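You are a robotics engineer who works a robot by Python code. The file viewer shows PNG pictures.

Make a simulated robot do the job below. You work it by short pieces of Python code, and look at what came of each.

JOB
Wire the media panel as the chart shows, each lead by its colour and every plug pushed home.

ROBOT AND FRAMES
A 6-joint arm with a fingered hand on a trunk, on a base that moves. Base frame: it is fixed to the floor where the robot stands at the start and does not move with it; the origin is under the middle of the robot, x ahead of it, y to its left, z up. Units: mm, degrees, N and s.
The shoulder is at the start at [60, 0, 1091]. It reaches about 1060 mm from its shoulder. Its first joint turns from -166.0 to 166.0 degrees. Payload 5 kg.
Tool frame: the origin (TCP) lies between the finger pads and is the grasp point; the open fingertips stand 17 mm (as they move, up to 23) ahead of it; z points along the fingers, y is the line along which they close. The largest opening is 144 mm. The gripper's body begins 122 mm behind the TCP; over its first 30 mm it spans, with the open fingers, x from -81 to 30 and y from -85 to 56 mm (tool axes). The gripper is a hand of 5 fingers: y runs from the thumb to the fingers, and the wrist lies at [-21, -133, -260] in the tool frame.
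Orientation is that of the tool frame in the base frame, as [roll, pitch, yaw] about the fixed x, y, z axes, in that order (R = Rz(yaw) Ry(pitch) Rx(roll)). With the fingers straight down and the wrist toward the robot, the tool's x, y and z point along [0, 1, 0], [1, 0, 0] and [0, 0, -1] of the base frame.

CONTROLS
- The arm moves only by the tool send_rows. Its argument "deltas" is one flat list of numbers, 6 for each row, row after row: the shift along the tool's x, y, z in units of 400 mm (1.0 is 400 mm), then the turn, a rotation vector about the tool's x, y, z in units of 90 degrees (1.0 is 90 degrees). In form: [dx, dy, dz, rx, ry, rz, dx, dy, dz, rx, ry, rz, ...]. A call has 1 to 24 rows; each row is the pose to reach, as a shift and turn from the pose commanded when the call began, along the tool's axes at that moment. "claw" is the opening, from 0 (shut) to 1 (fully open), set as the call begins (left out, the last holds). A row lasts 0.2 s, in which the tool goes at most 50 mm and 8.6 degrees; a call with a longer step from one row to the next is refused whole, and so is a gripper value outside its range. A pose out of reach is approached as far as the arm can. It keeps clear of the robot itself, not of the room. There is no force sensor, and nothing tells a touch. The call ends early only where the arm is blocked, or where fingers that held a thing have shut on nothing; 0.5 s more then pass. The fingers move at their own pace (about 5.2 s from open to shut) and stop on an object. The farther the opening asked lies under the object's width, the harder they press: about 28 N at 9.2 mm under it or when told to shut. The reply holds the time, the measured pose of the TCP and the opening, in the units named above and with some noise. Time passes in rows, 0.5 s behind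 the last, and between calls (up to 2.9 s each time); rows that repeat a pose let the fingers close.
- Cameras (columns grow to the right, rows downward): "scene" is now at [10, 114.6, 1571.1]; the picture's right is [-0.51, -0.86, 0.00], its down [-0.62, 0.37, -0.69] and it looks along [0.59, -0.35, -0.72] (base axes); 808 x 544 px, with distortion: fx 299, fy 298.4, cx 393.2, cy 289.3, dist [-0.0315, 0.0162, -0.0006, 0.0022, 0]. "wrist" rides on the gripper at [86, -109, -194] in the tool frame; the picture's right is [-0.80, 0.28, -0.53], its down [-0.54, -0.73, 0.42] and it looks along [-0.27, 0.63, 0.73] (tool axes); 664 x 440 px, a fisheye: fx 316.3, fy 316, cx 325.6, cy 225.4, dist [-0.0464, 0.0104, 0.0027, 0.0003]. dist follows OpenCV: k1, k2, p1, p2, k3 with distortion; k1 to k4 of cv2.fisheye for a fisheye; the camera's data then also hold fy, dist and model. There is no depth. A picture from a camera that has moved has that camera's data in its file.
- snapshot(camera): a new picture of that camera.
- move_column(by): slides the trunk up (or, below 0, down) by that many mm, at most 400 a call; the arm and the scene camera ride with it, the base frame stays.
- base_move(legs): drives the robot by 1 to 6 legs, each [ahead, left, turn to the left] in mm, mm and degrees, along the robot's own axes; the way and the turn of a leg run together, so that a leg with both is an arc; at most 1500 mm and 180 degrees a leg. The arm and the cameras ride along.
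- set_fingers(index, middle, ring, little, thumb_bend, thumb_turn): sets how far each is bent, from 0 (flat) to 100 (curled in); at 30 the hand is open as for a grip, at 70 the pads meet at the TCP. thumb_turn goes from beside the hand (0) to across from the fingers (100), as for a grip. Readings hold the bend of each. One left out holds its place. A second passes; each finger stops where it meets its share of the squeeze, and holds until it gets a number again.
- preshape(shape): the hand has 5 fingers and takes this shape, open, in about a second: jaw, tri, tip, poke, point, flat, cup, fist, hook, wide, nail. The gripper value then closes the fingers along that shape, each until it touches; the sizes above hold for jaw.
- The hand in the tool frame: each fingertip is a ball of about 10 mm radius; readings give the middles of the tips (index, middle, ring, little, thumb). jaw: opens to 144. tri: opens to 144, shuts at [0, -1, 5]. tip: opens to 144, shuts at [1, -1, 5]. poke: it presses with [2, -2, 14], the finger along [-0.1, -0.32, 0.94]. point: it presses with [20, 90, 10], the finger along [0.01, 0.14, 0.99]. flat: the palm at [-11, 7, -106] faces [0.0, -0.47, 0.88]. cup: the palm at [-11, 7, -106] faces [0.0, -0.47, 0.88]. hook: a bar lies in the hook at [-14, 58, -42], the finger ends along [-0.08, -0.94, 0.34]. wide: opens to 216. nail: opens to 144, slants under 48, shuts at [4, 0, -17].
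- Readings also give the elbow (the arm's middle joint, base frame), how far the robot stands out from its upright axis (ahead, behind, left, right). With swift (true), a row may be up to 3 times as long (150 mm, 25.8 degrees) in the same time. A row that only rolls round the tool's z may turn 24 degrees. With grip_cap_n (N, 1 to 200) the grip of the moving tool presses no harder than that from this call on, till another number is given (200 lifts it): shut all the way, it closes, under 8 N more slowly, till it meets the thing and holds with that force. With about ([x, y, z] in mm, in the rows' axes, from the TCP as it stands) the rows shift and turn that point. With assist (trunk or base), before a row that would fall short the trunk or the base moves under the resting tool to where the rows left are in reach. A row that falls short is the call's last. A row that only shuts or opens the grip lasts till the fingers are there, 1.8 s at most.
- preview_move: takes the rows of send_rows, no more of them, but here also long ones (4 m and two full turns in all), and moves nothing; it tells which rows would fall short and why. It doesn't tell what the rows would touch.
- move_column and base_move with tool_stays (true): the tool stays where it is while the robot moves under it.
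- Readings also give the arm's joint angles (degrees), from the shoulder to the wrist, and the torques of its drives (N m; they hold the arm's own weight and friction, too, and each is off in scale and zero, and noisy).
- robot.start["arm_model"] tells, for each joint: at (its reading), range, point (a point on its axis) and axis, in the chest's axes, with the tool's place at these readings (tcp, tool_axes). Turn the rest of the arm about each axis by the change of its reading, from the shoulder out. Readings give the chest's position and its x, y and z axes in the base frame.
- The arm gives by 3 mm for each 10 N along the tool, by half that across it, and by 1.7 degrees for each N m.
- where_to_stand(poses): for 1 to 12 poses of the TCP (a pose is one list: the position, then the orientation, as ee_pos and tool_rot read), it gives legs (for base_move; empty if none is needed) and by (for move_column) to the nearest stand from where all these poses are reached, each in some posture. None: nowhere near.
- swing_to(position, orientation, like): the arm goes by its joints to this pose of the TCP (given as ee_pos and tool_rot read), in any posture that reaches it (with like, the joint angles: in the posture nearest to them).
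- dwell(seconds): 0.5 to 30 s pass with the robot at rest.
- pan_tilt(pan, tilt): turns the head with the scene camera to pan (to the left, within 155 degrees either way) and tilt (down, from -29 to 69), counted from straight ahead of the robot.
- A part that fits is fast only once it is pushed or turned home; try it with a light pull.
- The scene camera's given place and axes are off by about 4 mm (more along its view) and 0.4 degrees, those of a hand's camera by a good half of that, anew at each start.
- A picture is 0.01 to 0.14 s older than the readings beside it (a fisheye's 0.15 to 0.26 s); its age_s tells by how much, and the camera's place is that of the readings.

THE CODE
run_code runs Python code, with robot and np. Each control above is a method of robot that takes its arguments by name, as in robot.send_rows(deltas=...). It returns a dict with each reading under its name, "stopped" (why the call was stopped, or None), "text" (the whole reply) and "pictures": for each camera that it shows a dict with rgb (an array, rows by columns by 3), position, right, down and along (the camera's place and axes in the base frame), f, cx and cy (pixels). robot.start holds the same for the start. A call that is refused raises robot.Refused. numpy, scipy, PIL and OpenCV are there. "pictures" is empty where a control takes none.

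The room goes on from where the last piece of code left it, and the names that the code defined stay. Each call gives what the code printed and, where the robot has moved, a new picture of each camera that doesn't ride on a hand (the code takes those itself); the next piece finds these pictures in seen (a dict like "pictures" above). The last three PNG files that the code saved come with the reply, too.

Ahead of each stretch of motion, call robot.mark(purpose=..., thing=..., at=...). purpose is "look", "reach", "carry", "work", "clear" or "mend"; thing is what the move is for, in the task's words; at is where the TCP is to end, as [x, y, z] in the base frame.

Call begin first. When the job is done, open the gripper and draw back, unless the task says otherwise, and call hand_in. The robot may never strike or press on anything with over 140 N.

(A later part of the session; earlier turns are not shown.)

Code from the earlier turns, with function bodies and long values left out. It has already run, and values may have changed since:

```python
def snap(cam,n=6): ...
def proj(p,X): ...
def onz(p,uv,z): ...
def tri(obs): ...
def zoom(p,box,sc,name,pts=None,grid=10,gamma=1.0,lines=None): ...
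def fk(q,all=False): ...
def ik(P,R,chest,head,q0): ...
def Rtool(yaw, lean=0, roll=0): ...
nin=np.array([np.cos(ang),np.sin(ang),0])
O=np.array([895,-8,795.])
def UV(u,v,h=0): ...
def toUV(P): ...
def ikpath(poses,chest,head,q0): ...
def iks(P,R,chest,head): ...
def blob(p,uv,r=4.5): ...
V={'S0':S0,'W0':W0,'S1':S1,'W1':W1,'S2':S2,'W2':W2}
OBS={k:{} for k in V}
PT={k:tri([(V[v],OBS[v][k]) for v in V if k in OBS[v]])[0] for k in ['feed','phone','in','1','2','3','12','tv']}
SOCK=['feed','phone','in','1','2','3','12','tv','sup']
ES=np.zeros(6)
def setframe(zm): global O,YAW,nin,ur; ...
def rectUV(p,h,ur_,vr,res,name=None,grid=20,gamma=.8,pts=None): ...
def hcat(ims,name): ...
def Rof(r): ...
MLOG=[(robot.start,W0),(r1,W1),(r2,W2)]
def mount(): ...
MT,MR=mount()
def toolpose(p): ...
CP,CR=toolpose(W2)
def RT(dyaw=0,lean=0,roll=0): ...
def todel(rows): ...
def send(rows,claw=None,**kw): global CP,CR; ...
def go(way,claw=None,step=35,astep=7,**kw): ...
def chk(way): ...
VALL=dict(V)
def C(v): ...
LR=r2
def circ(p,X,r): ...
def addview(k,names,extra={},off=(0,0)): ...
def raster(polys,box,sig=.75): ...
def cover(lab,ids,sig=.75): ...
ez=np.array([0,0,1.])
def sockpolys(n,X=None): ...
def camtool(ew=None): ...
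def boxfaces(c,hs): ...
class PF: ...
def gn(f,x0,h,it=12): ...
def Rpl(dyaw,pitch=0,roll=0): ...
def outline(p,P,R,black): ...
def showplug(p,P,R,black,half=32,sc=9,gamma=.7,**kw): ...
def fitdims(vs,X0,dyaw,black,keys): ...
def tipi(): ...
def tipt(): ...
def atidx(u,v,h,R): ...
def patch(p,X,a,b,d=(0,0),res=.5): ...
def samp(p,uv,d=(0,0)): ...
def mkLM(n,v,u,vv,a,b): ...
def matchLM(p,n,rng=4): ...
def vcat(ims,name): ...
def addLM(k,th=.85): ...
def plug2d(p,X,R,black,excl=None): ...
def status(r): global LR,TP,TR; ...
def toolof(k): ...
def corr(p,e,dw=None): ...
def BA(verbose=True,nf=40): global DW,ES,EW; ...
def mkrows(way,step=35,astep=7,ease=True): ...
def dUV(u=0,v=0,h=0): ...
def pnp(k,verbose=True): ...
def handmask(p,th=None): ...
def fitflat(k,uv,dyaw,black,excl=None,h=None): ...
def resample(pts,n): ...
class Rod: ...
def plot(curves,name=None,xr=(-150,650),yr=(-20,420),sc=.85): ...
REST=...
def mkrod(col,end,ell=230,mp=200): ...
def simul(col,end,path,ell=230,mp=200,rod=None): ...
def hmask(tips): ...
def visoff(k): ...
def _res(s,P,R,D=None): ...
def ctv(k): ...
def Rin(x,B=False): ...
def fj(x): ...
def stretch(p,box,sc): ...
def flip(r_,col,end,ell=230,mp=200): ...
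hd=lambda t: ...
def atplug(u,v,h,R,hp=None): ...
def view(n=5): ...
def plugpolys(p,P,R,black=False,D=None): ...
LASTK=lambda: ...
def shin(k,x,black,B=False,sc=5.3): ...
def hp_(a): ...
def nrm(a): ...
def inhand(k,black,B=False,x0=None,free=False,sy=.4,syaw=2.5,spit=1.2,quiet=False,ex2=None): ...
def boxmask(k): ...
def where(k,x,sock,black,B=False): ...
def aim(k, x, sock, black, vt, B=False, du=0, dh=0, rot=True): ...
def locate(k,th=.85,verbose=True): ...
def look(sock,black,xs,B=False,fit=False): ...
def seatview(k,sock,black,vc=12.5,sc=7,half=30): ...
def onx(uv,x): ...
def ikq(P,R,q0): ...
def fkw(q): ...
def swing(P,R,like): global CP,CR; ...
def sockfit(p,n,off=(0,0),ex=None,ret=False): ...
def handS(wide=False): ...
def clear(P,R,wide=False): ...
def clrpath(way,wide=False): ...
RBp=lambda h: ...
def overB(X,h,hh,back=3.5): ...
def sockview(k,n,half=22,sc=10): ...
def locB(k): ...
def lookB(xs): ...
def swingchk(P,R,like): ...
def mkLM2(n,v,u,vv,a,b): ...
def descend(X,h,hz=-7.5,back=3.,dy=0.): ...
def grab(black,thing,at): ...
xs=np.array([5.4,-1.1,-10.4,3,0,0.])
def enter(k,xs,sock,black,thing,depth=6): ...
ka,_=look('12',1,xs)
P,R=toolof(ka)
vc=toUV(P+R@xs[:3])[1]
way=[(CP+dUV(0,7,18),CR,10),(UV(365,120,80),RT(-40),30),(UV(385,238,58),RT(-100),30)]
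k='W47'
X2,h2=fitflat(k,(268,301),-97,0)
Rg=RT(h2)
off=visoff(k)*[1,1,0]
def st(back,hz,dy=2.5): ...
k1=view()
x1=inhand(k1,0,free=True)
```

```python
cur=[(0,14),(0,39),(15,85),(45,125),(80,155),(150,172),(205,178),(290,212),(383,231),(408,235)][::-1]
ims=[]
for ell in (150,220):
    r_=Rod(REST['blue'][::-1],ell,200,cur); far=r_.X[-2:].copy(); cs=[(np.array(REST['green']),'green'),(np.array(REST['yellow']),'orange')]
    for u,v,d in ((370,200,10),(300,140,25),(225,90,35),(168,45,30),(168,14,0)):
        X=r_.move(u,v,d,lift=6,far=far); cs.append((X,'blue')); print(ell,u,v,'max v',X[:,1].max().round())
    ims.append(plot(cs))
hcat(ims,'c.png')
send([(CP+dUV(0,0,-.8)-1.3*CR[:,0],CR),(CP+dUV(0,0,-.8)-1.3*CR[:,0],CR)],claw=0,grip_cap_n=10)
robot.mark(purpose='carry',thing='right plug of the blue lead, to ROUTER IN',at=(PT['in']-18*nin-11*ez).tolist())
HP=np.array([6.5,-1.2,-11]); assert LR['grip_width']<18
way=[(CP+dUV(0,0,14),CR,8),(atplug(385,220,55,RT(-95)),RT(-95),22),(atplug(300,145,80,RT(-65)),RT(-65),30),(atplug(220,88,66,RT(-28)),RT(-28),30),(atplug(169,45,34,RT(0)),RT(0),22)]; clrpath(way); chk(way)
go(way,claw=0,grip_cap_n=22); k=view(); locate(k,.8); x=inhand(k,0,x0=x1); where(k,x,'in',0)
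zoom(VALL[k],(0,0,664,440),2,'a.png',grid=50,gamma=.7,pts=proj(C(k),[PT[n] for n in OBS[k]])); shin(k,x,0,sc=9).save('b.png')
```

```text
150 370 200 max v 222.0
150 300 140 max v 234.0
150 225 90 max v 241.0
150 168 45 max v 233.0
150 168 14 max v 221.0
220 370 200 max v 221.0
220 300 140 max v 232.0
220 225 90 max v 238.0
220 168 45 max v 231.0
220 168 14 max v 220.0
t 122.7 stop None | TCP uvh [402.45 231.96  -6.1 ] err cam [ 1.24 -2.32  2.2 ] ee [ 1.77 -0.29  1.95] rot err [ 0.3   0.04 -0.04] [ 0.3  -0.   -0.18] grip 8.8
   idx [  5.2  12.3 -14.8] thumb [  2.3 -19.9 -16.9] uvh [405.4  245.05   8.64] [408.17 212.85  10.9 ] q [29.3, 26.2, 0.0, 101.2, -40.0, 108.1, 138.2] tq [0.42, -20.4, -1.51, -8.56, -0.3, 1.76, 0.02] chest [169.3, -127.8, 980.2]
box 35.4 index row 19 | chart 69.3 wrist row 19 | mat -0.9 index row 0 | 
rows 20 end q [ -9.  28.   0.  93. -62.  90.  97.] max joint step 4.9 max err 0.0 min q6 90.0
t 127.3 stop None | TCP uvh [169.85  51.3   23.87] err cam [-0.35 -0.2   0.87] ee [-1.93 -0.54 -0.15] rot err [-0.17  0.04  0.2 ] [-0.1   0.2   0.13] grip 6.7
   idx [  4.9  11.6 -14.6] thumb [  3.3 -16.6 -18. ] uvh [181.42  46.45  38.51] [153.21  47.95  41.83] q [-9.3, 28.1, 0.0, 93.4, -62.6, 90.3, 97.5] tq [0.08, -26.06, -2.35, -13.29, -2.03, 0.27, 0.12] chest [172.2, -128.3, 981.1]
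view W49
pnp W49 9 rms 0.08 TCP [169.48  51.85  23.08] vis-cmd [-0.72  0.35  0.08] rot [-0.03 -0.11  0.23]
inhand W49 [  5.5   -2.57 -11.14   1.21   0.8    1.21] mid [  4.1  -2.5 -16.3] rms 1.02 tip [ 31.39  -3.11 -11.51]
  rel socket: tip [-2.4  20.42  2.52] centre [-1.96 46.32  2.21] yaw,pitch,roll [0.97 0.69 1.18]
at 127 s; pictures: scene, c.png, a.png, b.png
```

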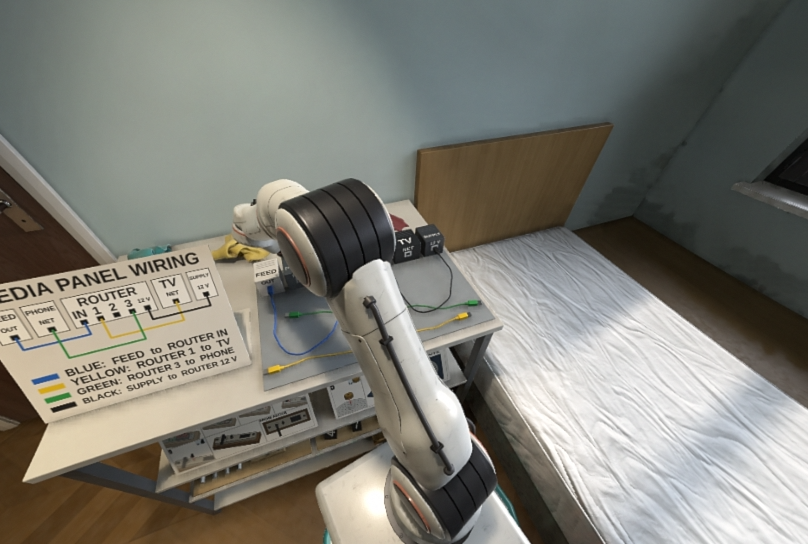

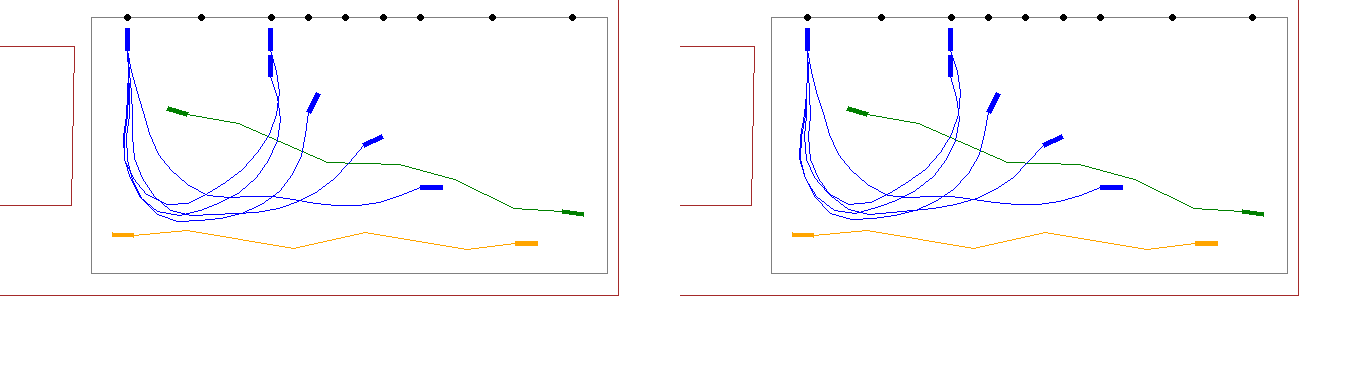

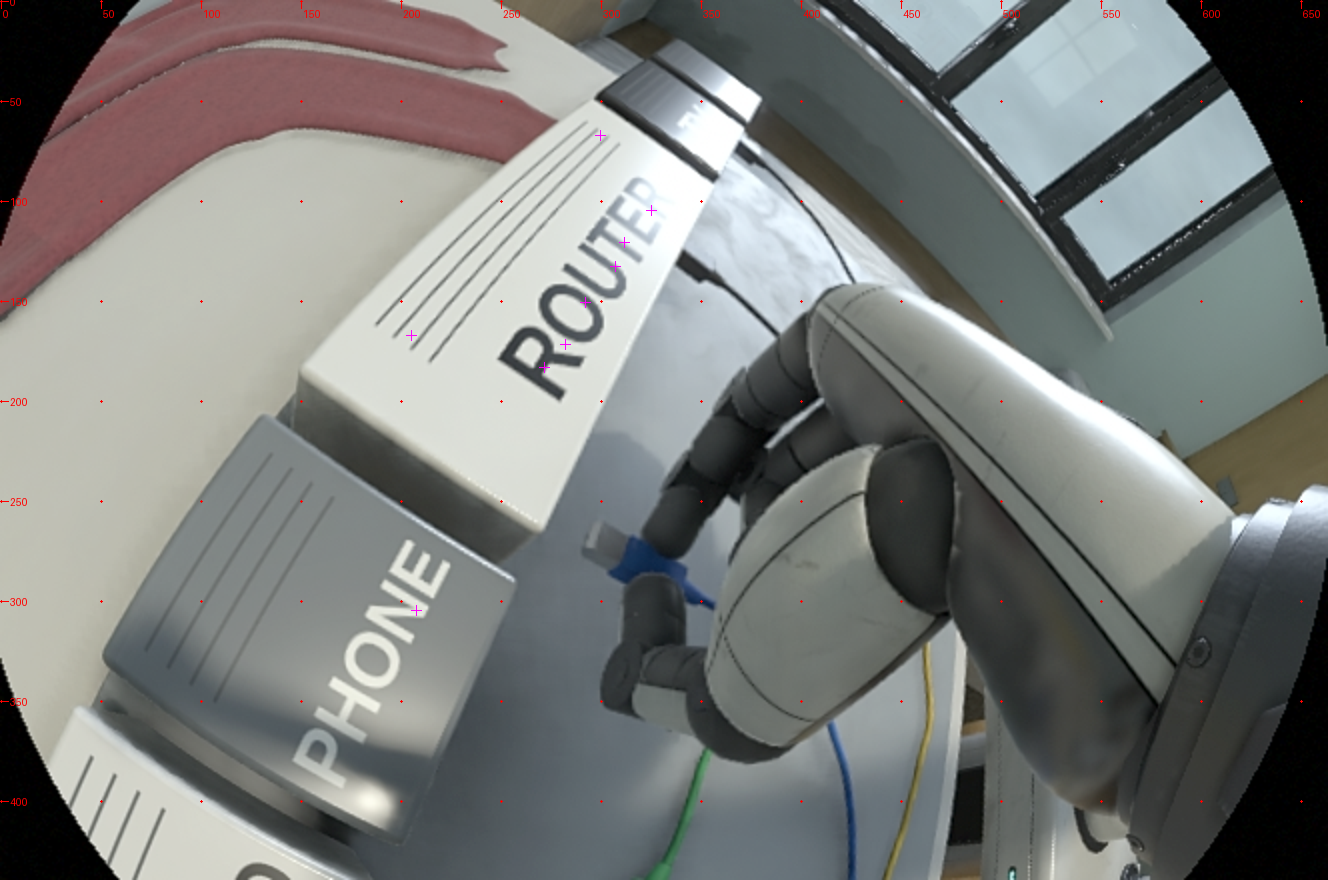

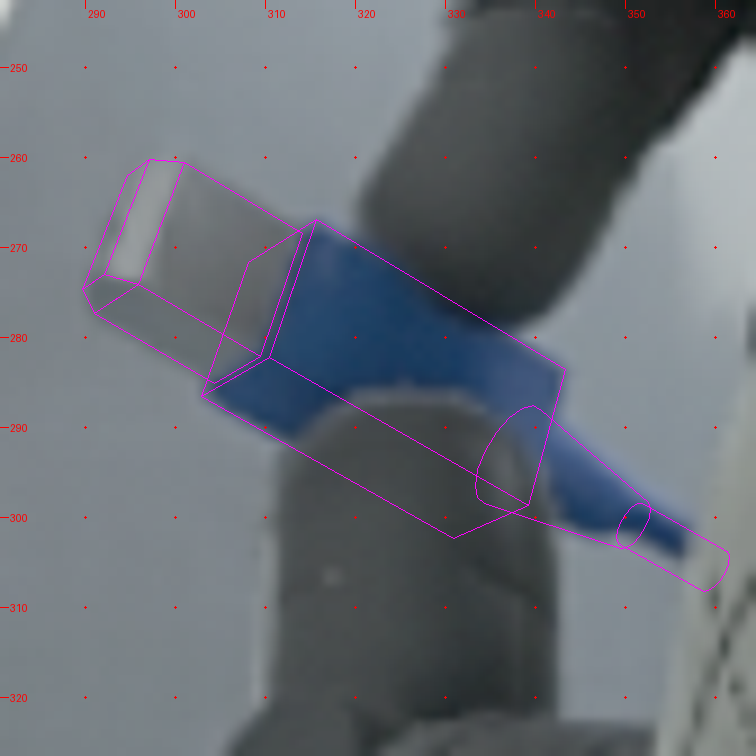

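```python
V['W49']=VALL['W49']
for a in (('Lp3','W49',60,-64,10,14),('Lp4','W49',113,-64,10,14),('Lp5','W49',98,-24,22,12)): mkLM2(*a)
xs=x.copy(); xs[2]+=.3; xs[4]*=.5; xs[5]*=.5; xs[3]=1.0
enter('W49',xs,'in',0,'right plug of the blue lead, into ROUTER IN',depth=7)
k,_=look('in',0,xs)
```

```text
t 129.7 stop None | TCP uvh [172.56  24.64  22.13] err cam [0.36 0.47 0.98] ee [0.12 0.66 0.2 ] rot err [-0.18 -0.02 -0.11] [-0.12 -0.01 -0.24] grip 6.7
   idx [  5.9  13.2 -15.5] thumb [  1.3 -16.8 -18.1] uvh [185.62  18.81  37.77] [155.54  23.05  40.  ] q [-8.4, 32.6, 0.0, 87.1, -63.8, 92.7, 95.0] tq [0.95, -27.77, -1.62, -14.49, -2.34, -0.16, 0.19] chest [172.1, -128.3, 981.1]
view W50
pnp W50 10 rms 0.07 TCP [171.99  25.42  21.08] vis-cmd [-0.21  1.25 -0.07] rot [-0.2  -0.03 -0.09]
  rel socket: tip [ 0.31 -6.07 -0.12] centre [ 0.46 19.83 -0.15] yaw,pitch,roll [ 0.32  0.07 -0.17]
at 130 s; pictures: scene, a.png
```

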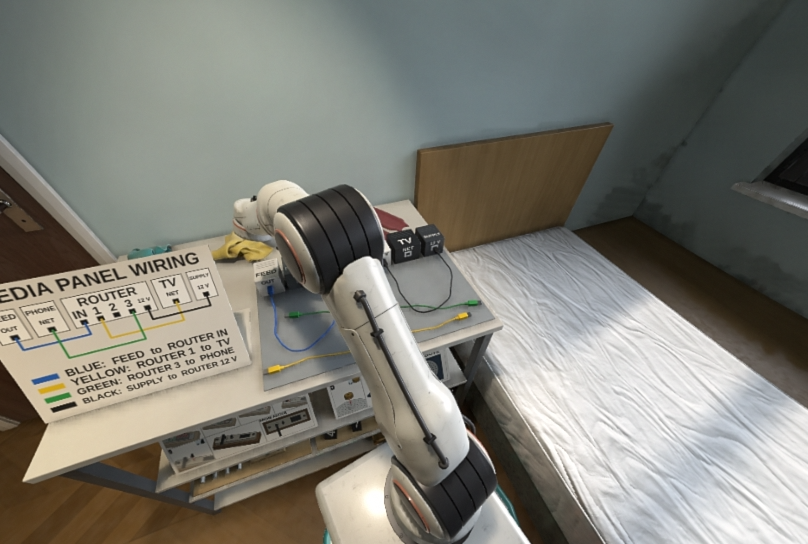

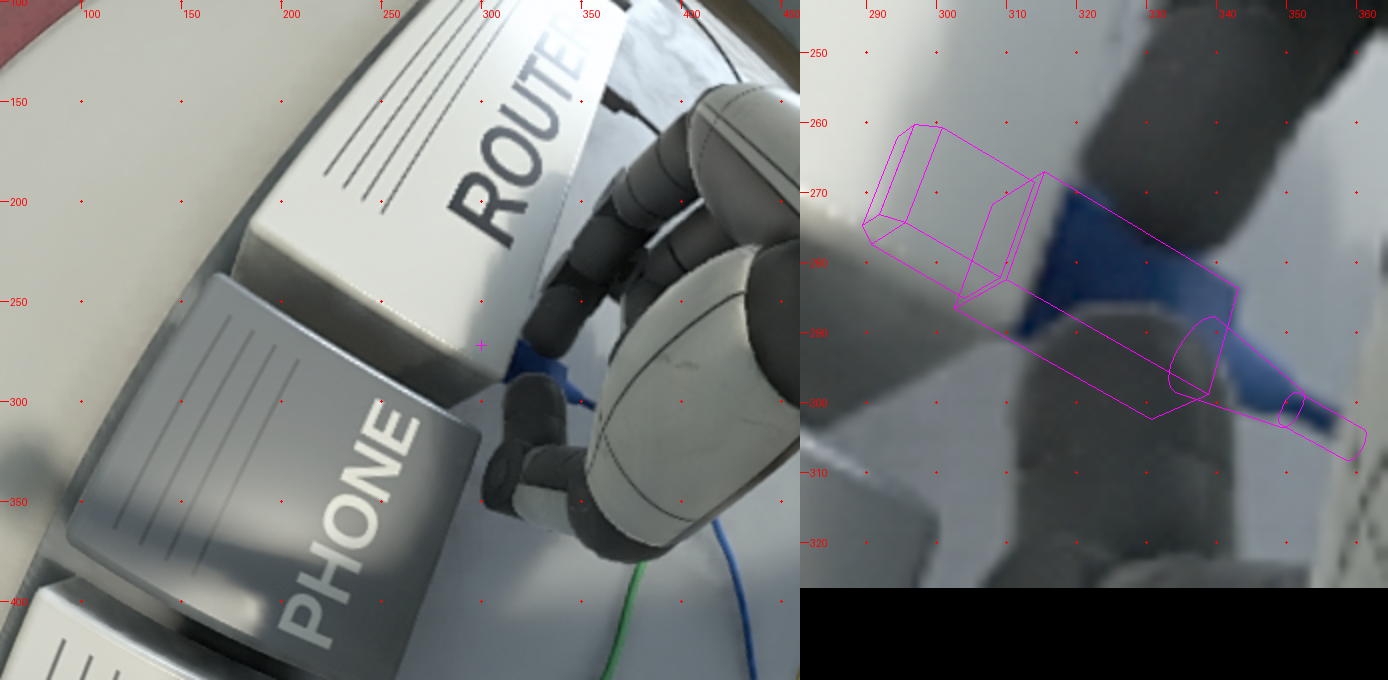

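```python
def home(sock,black,xs,push=12.5,pull=8):
    go([(CP+dUV(0,-push,0),CR,2.5)]); ka,_=look(sock,black,xs)
    P,R=toolof(ka); vc=toUV(P+R@xs[:3])[1]; ks=[ka]
    if vc<12.8:
        go([(CP+dUV(0,pull,0),CR,3)]); kb,_=look(sock,black,xs); ks.append(kb)
    hcat([seatview(k_,sock,black,13,sc=9) for k_ in ks],'b.png')
home('in',0,xs)
```

```text
t 131.5 stop None | TCP uvh [171.91  14.51  20.86] err cam [-0.28  2.84 -0.29] ee [-0.6   2.93  0.  ] rot err [-0.14  0.04 -0.09] [-0.22  0.28 -0.14] grip 6.3
   idx [  5.9  13.2 -15.5] thumb [  0.  -15.9 -18. ] uvh [184.99   8.7   36.49] [155.79  14.24  38.66] q [-8.2, 34.2, 0.0, 84.6, -64.2, 93.6, 94.0] tq [1.2, -28.45, -1.83, -17.22, -3.24, -2.18, 0.45] chest [169.9, -127.3, 979.9]
view W51
pnp W51 10 rms 0.08 TCP [172.06  16.09  21.77] vis-cmd [-0.14  4.42  0.63] rot [-0.24 -0.01  0.05]
  rel socket: tip [  0.44 -15.4    0.59] centre [ 0.53 10.5   0.55] yaw,pitch,roll [ 0.18  0.09 -0.21]
t 132.5 stop None | TCP uvh [171.66  16.87  21.23] err cam [-0.54 -2.8   0.08] ee [-1.08 -3.26  1.3 ] rot err [-0.1   0.15 -0.23] [-0.12  0.19 -0.54] grip 6.2
   idx [  5.   12.3 -14.9] thumb [  3.5 -17.  -17.4] uvh [183.83  11.95  36.26] [154.49  13.17  38.42] q [-8.3, 33.4, 0.0, 85.6, -64.1, 93.0, 94.3] tq [0.77, -27.17, -1.84, -11.98, -1.73, 1.52, -0.09] chest [171.9, -127.5, 981.3]
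view W52
pnp W52 9 rms 0.06 TCP [171.89  16.93  21.46] vis-cmd [-0.31 -2.74  0.31] rot [-0.21  0.2  -0.27]
  rel socket: tip [  0.1  -14.51   0.39] centre [ 0.33 11.39  0.26] yaw,pitch,roll [ 0.51  0.3  -0.18]
at 133 s; pictures: scene, a.png, b.png
```

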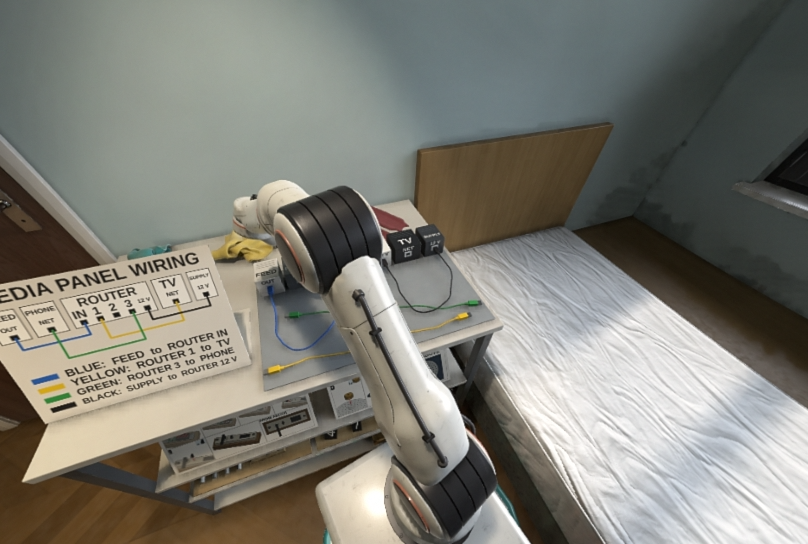

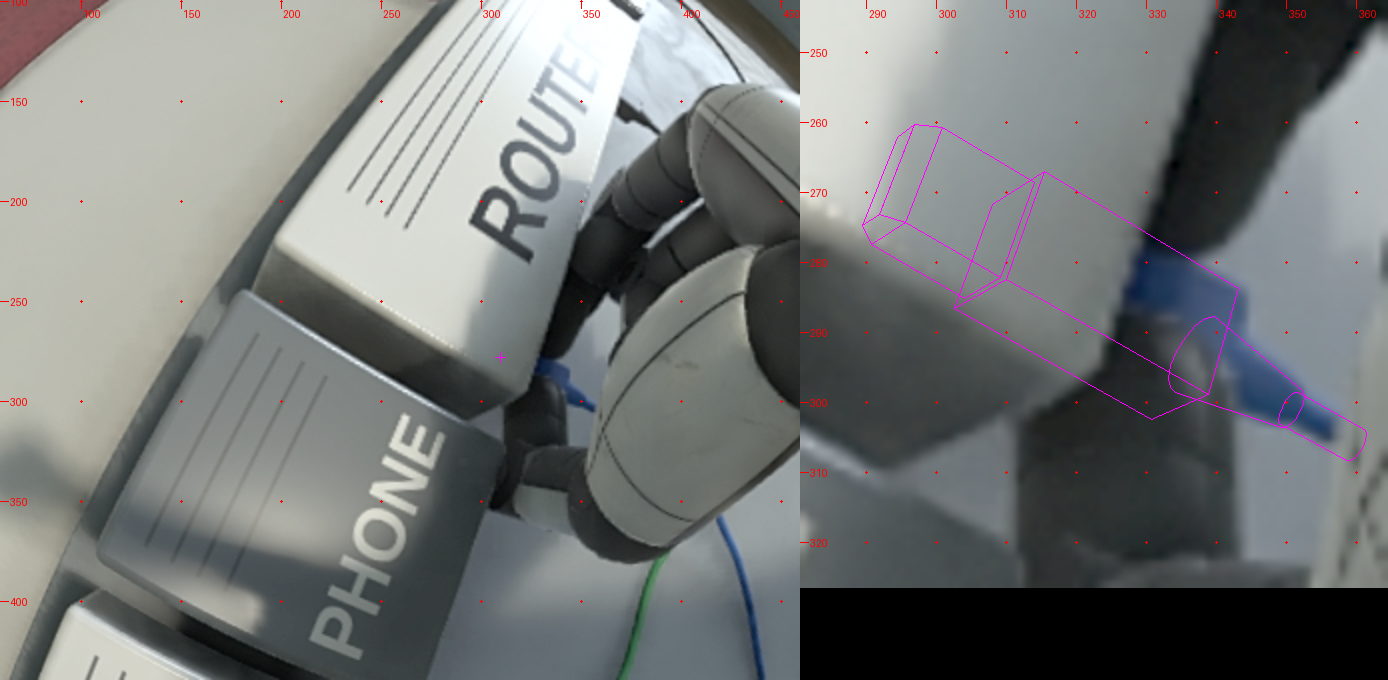

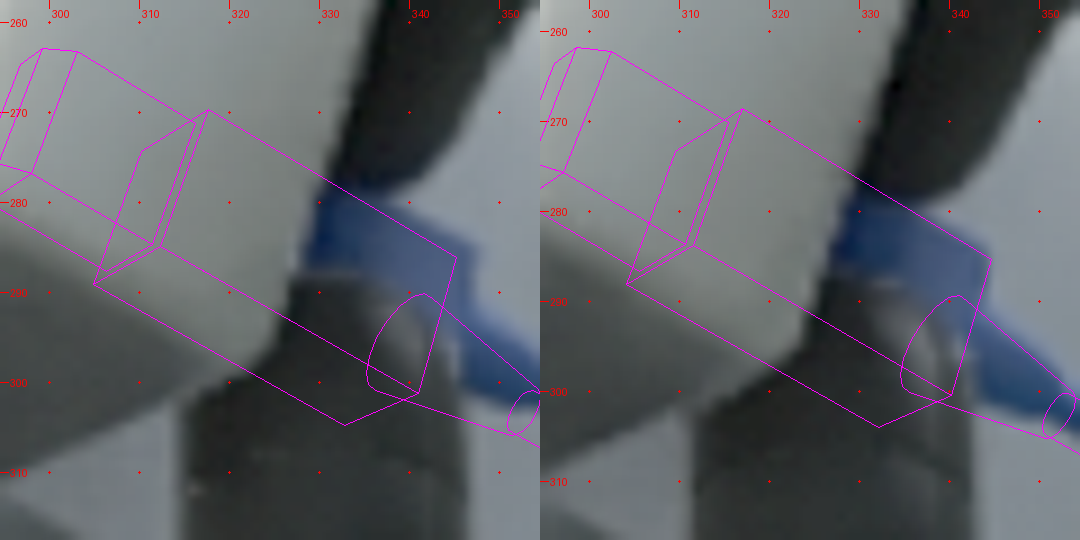

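```python
S=corr(snap('scene',6),ES); P,R,pts=fkw(LR['joint angles']); W=TP+TR@np.array([-21,-133,-260.])
print([toUV(p_).round() for p_ in pts],toUV(W))
X,e=tri([(C('S2'),(207.5,244.5)),(C('W28'),(599.5,184)),(C('W34'),(614,151)),(C('W39'),(514.5,105.5))]); print('chart corner',toUV(X),e)
zoom(S,(185,165,345,305),8,'a.png',gamma=.8,pts=proj(S,[W,X,TP+TR@MT]),lines=[circ(S,W,50)])
```

```text
[array([226., 610.,   2.]), array([226., 610., 173.]), array([208., 555., 262.]), array([155., 394., 447.]), array([112., 267., 418.]), array([ 35.,  36., 282.]), array([ 78.,  36., 227.])] [ 35.4   36.   279.68]
chart corner [-69.62  67.8  255.93] [array([ 0.51, -0.7 ]), array([-0.51, -0.91]), array([-0.97, -1.15]), array([ 0.16, -0.04])]
at 133 s; pictures: a.png
```

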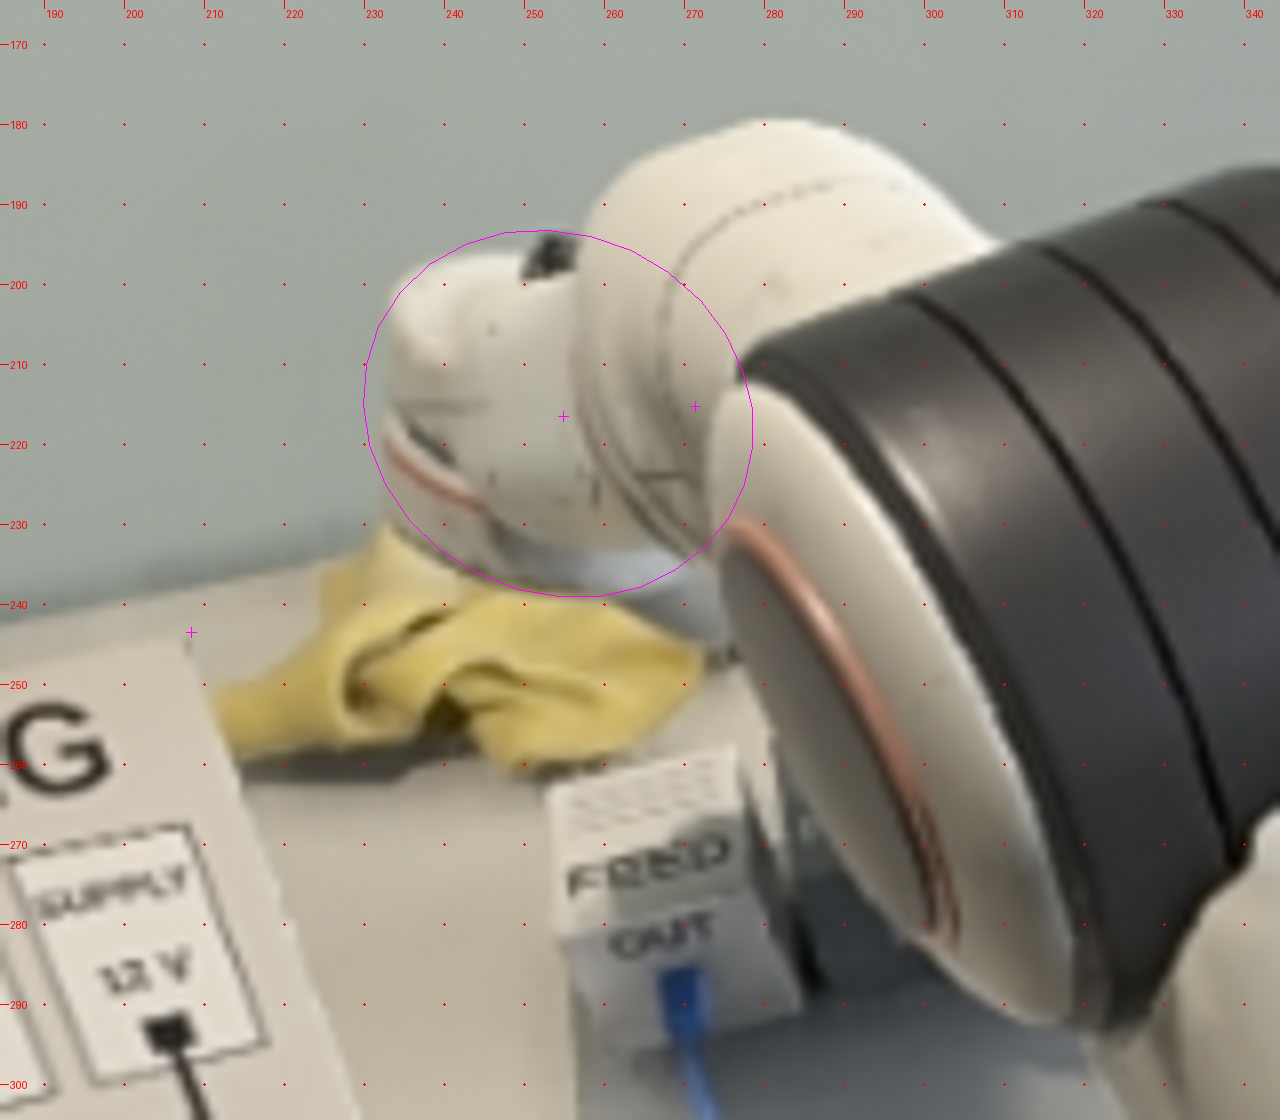

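```python
robot.mark(purpose='clear',thing='right plug of the blue lead',at=(CP+dUV(0,8,30)).tolist())
send([(CP+dUV(0,-1.5,0),CR)],claw=.15)
if LR['grip_width']<18: send([(CP,CR)],claw=.15)
LB=-28; RB=RT(180,LB).T@Rpl(0); mid=np.array([3.,0,-16.7])
robot.mark(purpose='reach',thing='left plug of the green lead',at=overB(PT['gL'],75,10).tolist())
way=[(CP+dUV(0,7,18),CR,10),(UV(150,110,100),RT(52),30)]; chk(way); clrpath(way); go(way)
k=view(); locate(k)
zoom(VALL[k],(0,0,664,440),2,'a.png',grid=50,gamma=.7); seatview(k,'in',0,13,sc=9).save('b.png')
XgL,hgL=fitflat(k,proj(C(k),PT['gL'])[0],75,0)
rectUV(corr(snap('scene',4),ES),3,(-100,600),(-60,330),.5,'c.png',grid=50)
```

```text
t 133.2 stop None | TCP uvh [171.95  17.94  21.08] err cam [-0.25 -0.23 -0.07] ee [-0.45  0.06  0.3 ] rot err [-0.09 -0.03 -0.11] [-0.12 -0.11 -0.34] grip 9.2
   idx [  5.   13.6 -15.1] thumb [  2.  -19.7 -17.2] uvh [185.43  13.01  36.31] [152.08  15.61  38.04] q [-8.2, 33.5, 0.0, 85.6, -64.0, 93.2, 94.2] tq [0.35, -28.13, -1.29, -13.38, -1.95, 0.15, 0.14] chest [170.5, -128.4, 981.3]
t 134.1 stop None | TCP uvh [171.9   17.79  20.93] err cam [-0.3  -0.38 -0.22] ee [-0.45  0.06 -0.1 ] rot err [-0.07 -0.02 -0.11] [-0.12 -0.11 -0.34] grip 22.1
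   idx [  4.4  22.1 -14.7] thumb [  3.2 -21.8 -17.7] uvh [193.88  13.56  35.86] [149.93  14.24  38.36] q [-8.2, 33.5, 0.0, 85.7, -64.0, 93.1, 94.3] tq [-0.03, -27.62, -1.87, -14.26, -1.98, 0.32, 0.09] chest [170.6, -128.3, 981.3]
rows 12 end q [-10.  -1.   0. 121. -58.  56.  70.] max joint step 5.1 max err 0.0 min q6 56.0
box 3.6 thumb row 0 | chart 72.4 camera row 7 | mat 30.9 index row 0 | 
t 137.5 stop None | TCP uvh [150.8  110.69 101.5 ] err cam [0.8  0.69 1.5 ] ee [-0.07  1.24 -0.35] rot err [-0.05  0.08  0.39] [-0.    0.1   0.13] grip 22.1
   idx [  4.4  22.1 -14.7] thumb [  3.2 -21.8 -17.7] uvh [161.09  90.66 116.23] [134.76 125.81 119.19] q [-10.1, -1.3, 0.0, 120.5, -58.5, 56.4, 69.8] tq [0.73, -16.12, -1.93, -15.05, -1.76, -0.82, 0.08] chest [170.4, -127.9, 980.4]
view W53
pnp W53 10 rms 0.07 TCP [150.15 110.67 101.06] vis-cmd [0.15 0.67 1.06] rot [-0.09  0.07  0.42]
plug at [ 48.05 103.43   4.51] heading 76.1 rms 1.78
at 137 s; pictures: scene, a.png, b.png, c.png
```

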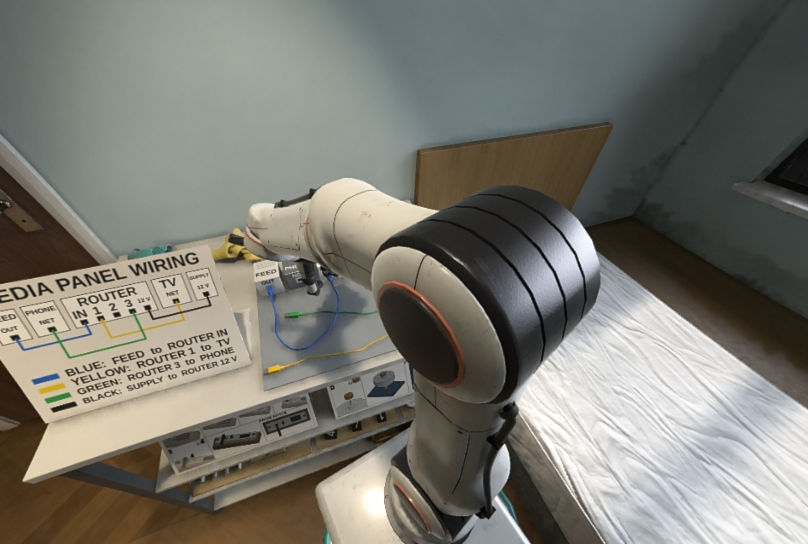

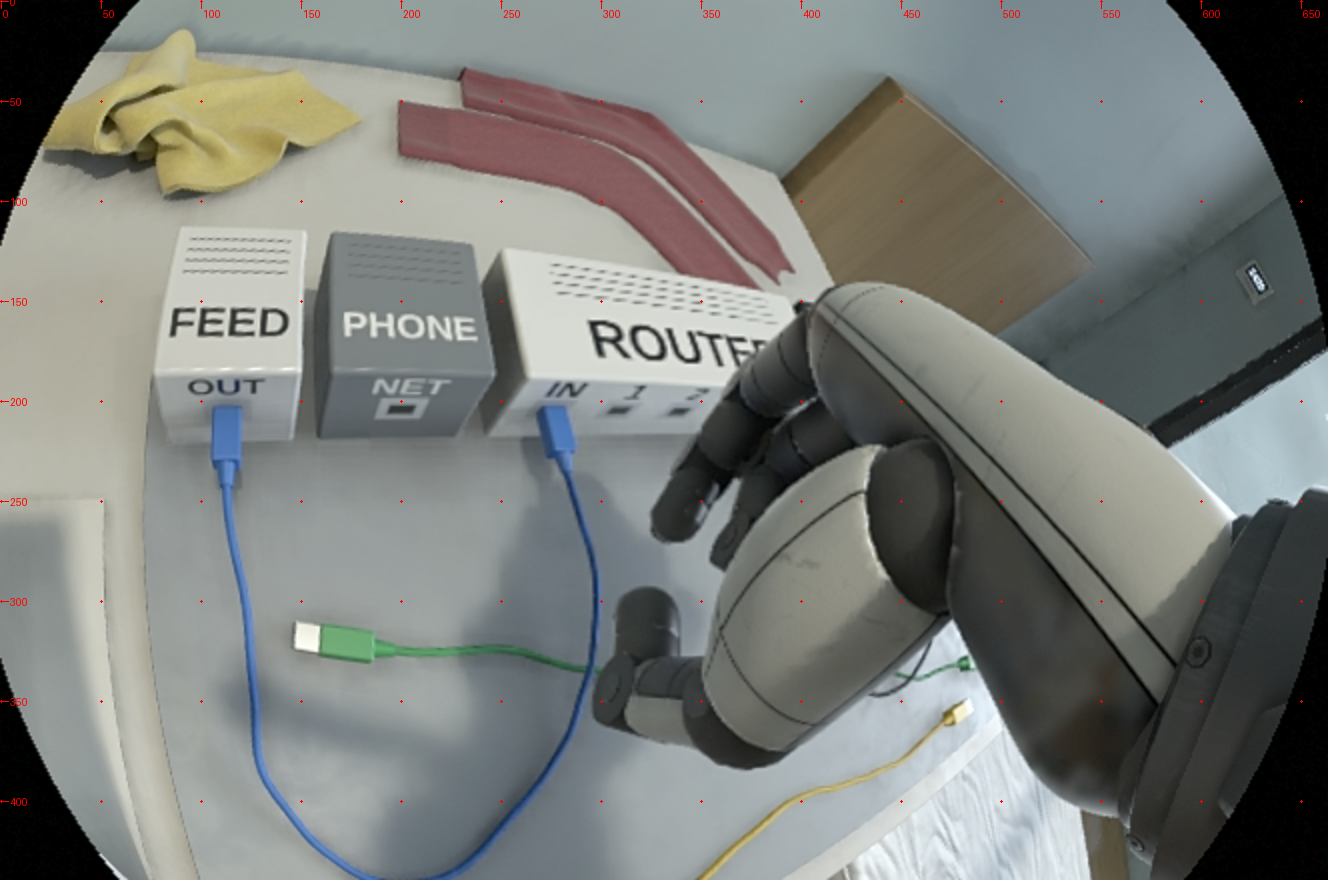

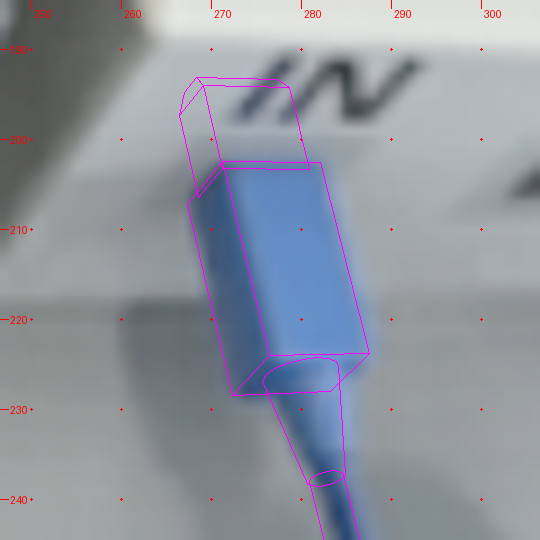

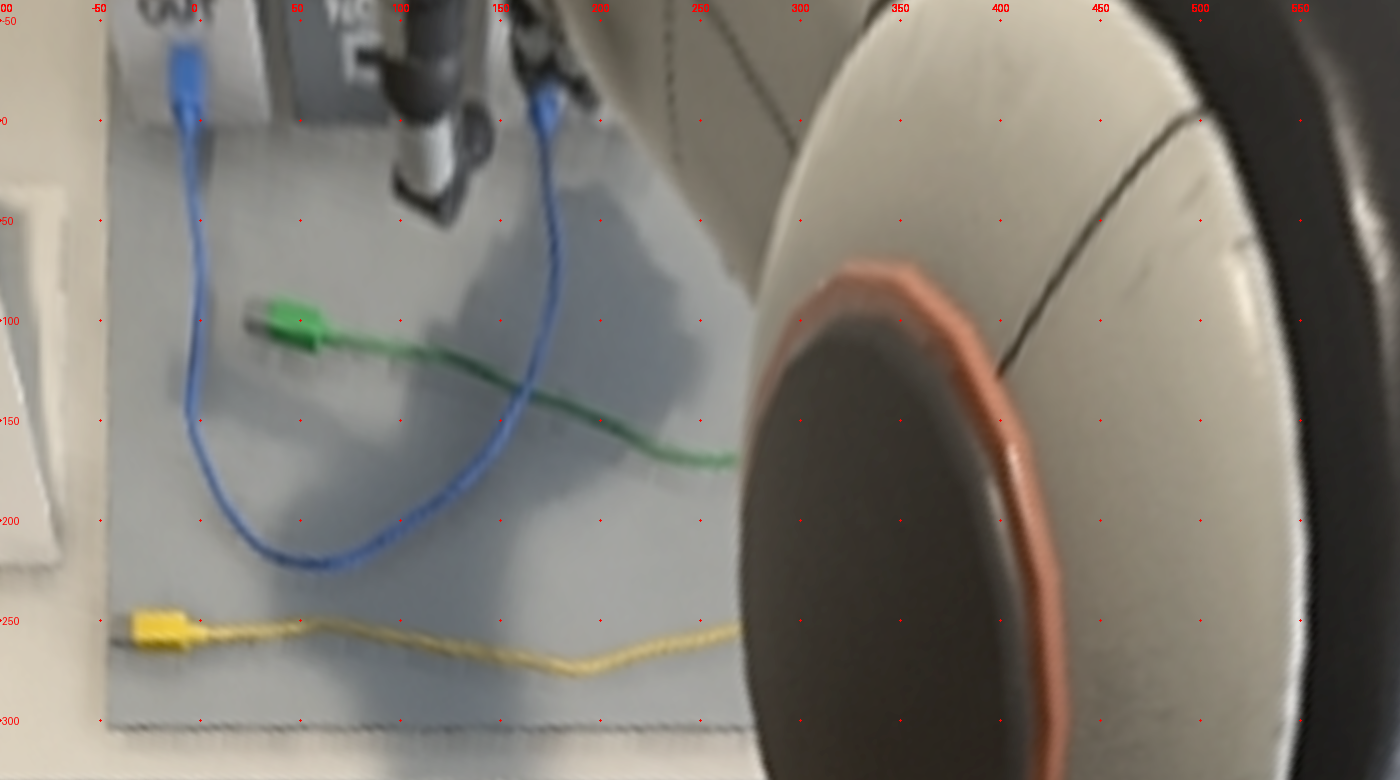

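```python
k='W53'
for n in ('phone','1','2'): OBS[k][n]=sockfit(C(k),n)
V[k]=VALL[k]
lk=[3,-4,0,129,-104,-37,48]; ok=False
for P_,R_ in ((UV(62,100,82),RT(185,-28)),(UV(70,105,100),RT(175,-30)),(UV(120,120,120),RT(160,-30))):
    if swingchk(P_,R_,lk)>15 and swing(P_,R_,lk): ok=True; break
assert ok and LR['joint angles'][5]<0
k=view(); zoom(VALL[k],(0,0,664,440),2,'b.png',grid=50,gamma=.7,pts=proj(C(k),[PT[n] for n in SOCK[:5]])); kB=k
way=[(overB(XgL,hgL-30,58),RBp(hgL-30),20),(overB(XgL,hgL,32),RBp(hgL),15)]; clrpath(way+[(overB(XgL,hgL,10),RBp(hgL),15)]); chk(way)
go(way,claw=.17)
k=view(); OBS[k]={}; X2,h2=fitflat(k,proj(C(k),XgL)[0],hgL,0,hmask(VALL[k]['tips']))
zoom(VALL[k],(0,0,664,440),2,'a.png',grid=50,gamma=.7,lines=outline(C(k),X2,Rpl(h2),0))
```

```text
swing clearances [66. 67. 84.]
t 141.3 stop None | TCP uvh [63.15 98.34 81.51] err cam [ 1.15 -1.66 -0.49] ee [ 0.2  -0.35  0.15] rot err [ 0.15 -0.23  0.4 ] [ 0.11 -0.1   0.2 ] grip 22.1
   idx [  4.4  22.1 -14.7] thumb [  3.2 -21.8 -17.7] uvh [ 41.99 110.9   92.4 ] [ 85.78 107.75  95.57] q [7.1, 3.4, 0.0, 121.3, -107.1, -53.4, 53.4] tq [-0.5, -17.09, -1.98, -15.49, 2.01, 0.2, 0.2] chest [170.4, -128.0, 980.4]
view W54
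box 35.0 thenar row 13 | chart 69.3 palm row 2 | mat -1.5 index row 13 | 
rows 13 end q [   5.   37.    0.   84. -110. -112.   37.] max joint step 5.7 max err 0.0 min q6 -112.0
t 144.3 stop None | TCP uvh [ 42.77 100.64  17.26] err cam [ 1.5  -1.12 -1.4 ] ee [-0.81  0.68 -1.71] rot err [ 0.03 -0.13  0.34] [ 0.06 -0.    0.29] grip 23.1
   idx [  3.5  23.  -14.8] thumb [  2.8 -23.5 -17.7] uvh [ 46.89 125.38  28.72] [59.03 80.48 31.5 ] q [5.4, 36.7, 0.0, 83.8, -110.1, -111.8, 36.9] tq [0.28, -28.49, -1.5, -12.58, 1.72, -0.35, 0.18] chest [171.7, -127.5, 981.3]
view W55
plug at [ 49.04 102.69   4.51] heading 75.2 rms 1.18
at 144 s; pictures: scene, b.png, a.png
```

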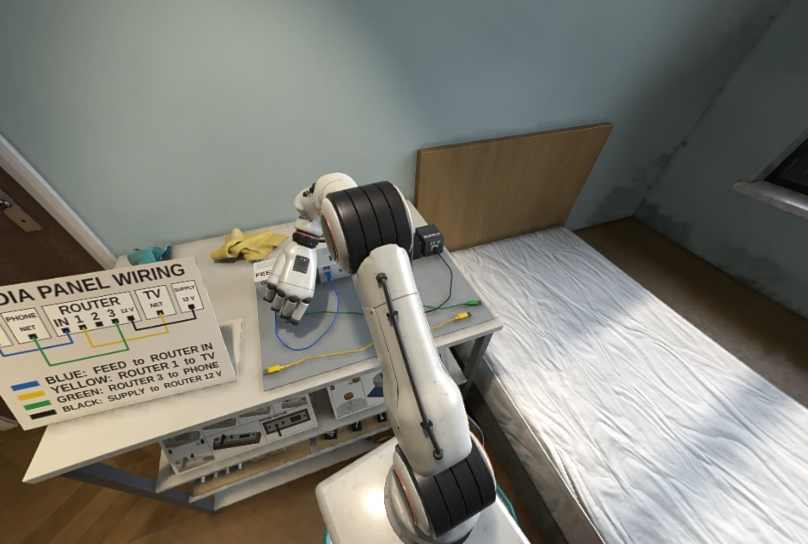

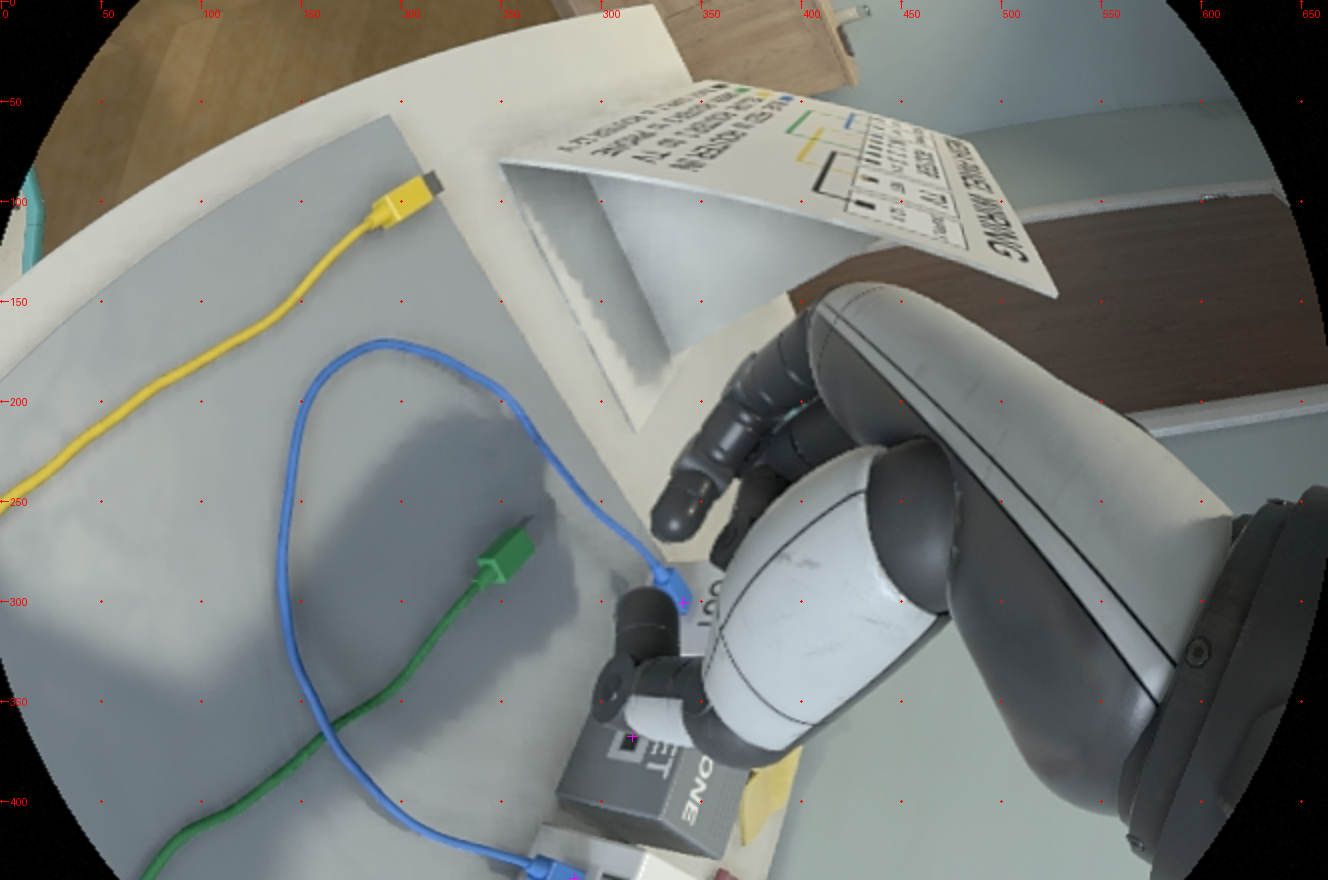

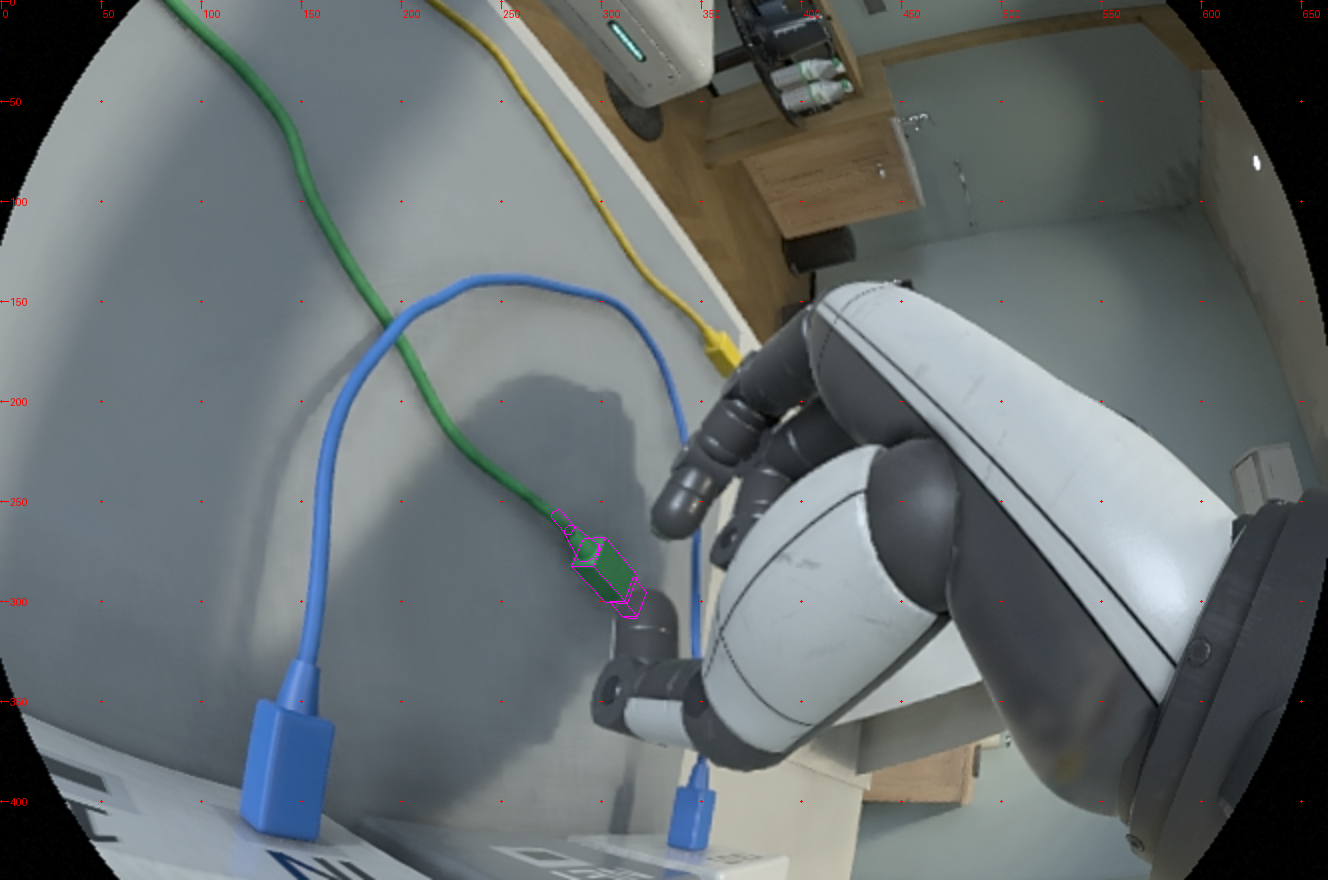

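```python
Sn=corr(snap('scene',8),ES)
hcat([zoom(C('S2'),(0,230,270,490),2.5,None,gamma=.8,grid=50),zoom(Sn,(0,230,270,490),2.5,None,gamma=.8,grid=50)],'a.png')
hcat([rectUV(q,-3,(-620,0),(-100,360),.9,None,grid=50) for q in (C('S2'),Sn)],'b.png')
print(toUV(onz(C('W54'),(249,80.5),O[2]-3)),toUV(onz(C('W54'),(319,216),O[2]-3)))
print('before',toUV(onz(C('W39'),(160,125.5),O[2]-3)),toUV(onz(C('W39'),(299.5,209),O[2]-3)),'W53',toUV(onz(C('W53'),(52.5,250),O[2]-3)))
print(MLOG[-2][0]['text'])
```

```text
[-103.83  246.67   -3.  ] [-89.5   58.37  -3.  ]
before [-70.7  216.24  -3.  ] [-68.83  26.26  -3.  ] W53 [-69.2  26.8  -3. ]
time: 141.3
ee_pos: [763.2, -56.1, 890.4]
tool_rot: [-180.0, 28.1, 174.6]
grip_width: 22.1
shape: nail
bend: [72.0, 93.0, 95.0, 96.0, 49.0, 100.0]
fingertips: [[4.4, 22.1, -14.7], [-12.6, -5.9, -67.3], [-35.8, -9.8, -78.3], [-52.2, -11.5, -88.2], [3.2, -21.8, -17.7]]
joint angles: [7.1, 3.4, 0.0, 121.3, -107.1, -53.4, 53.4]
joint torques: [-0.5, -17.09, -1.98, -15.49, 2.01, 0.2, 0.2]
elbow: [290.0, -135.5, 1331.1]
trunk travel left (down, up): [-390.0, 200.0]
robot x, y, heading: [169.8, -129.0, -0.1]
stands out: [641.0, 319.0, 319.0, 319.0]
chest position: [170.4, -128.0, 980.4]
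chest axes: [[1.0, 0.0013, -0.0007], [-0.0013, 1.0, -0.0004], [0.0007, 0.0004, 1.0]]
head pan, tilt: [-30.5, 46.4]
at 144 s; pictures: a.png, b.png
```

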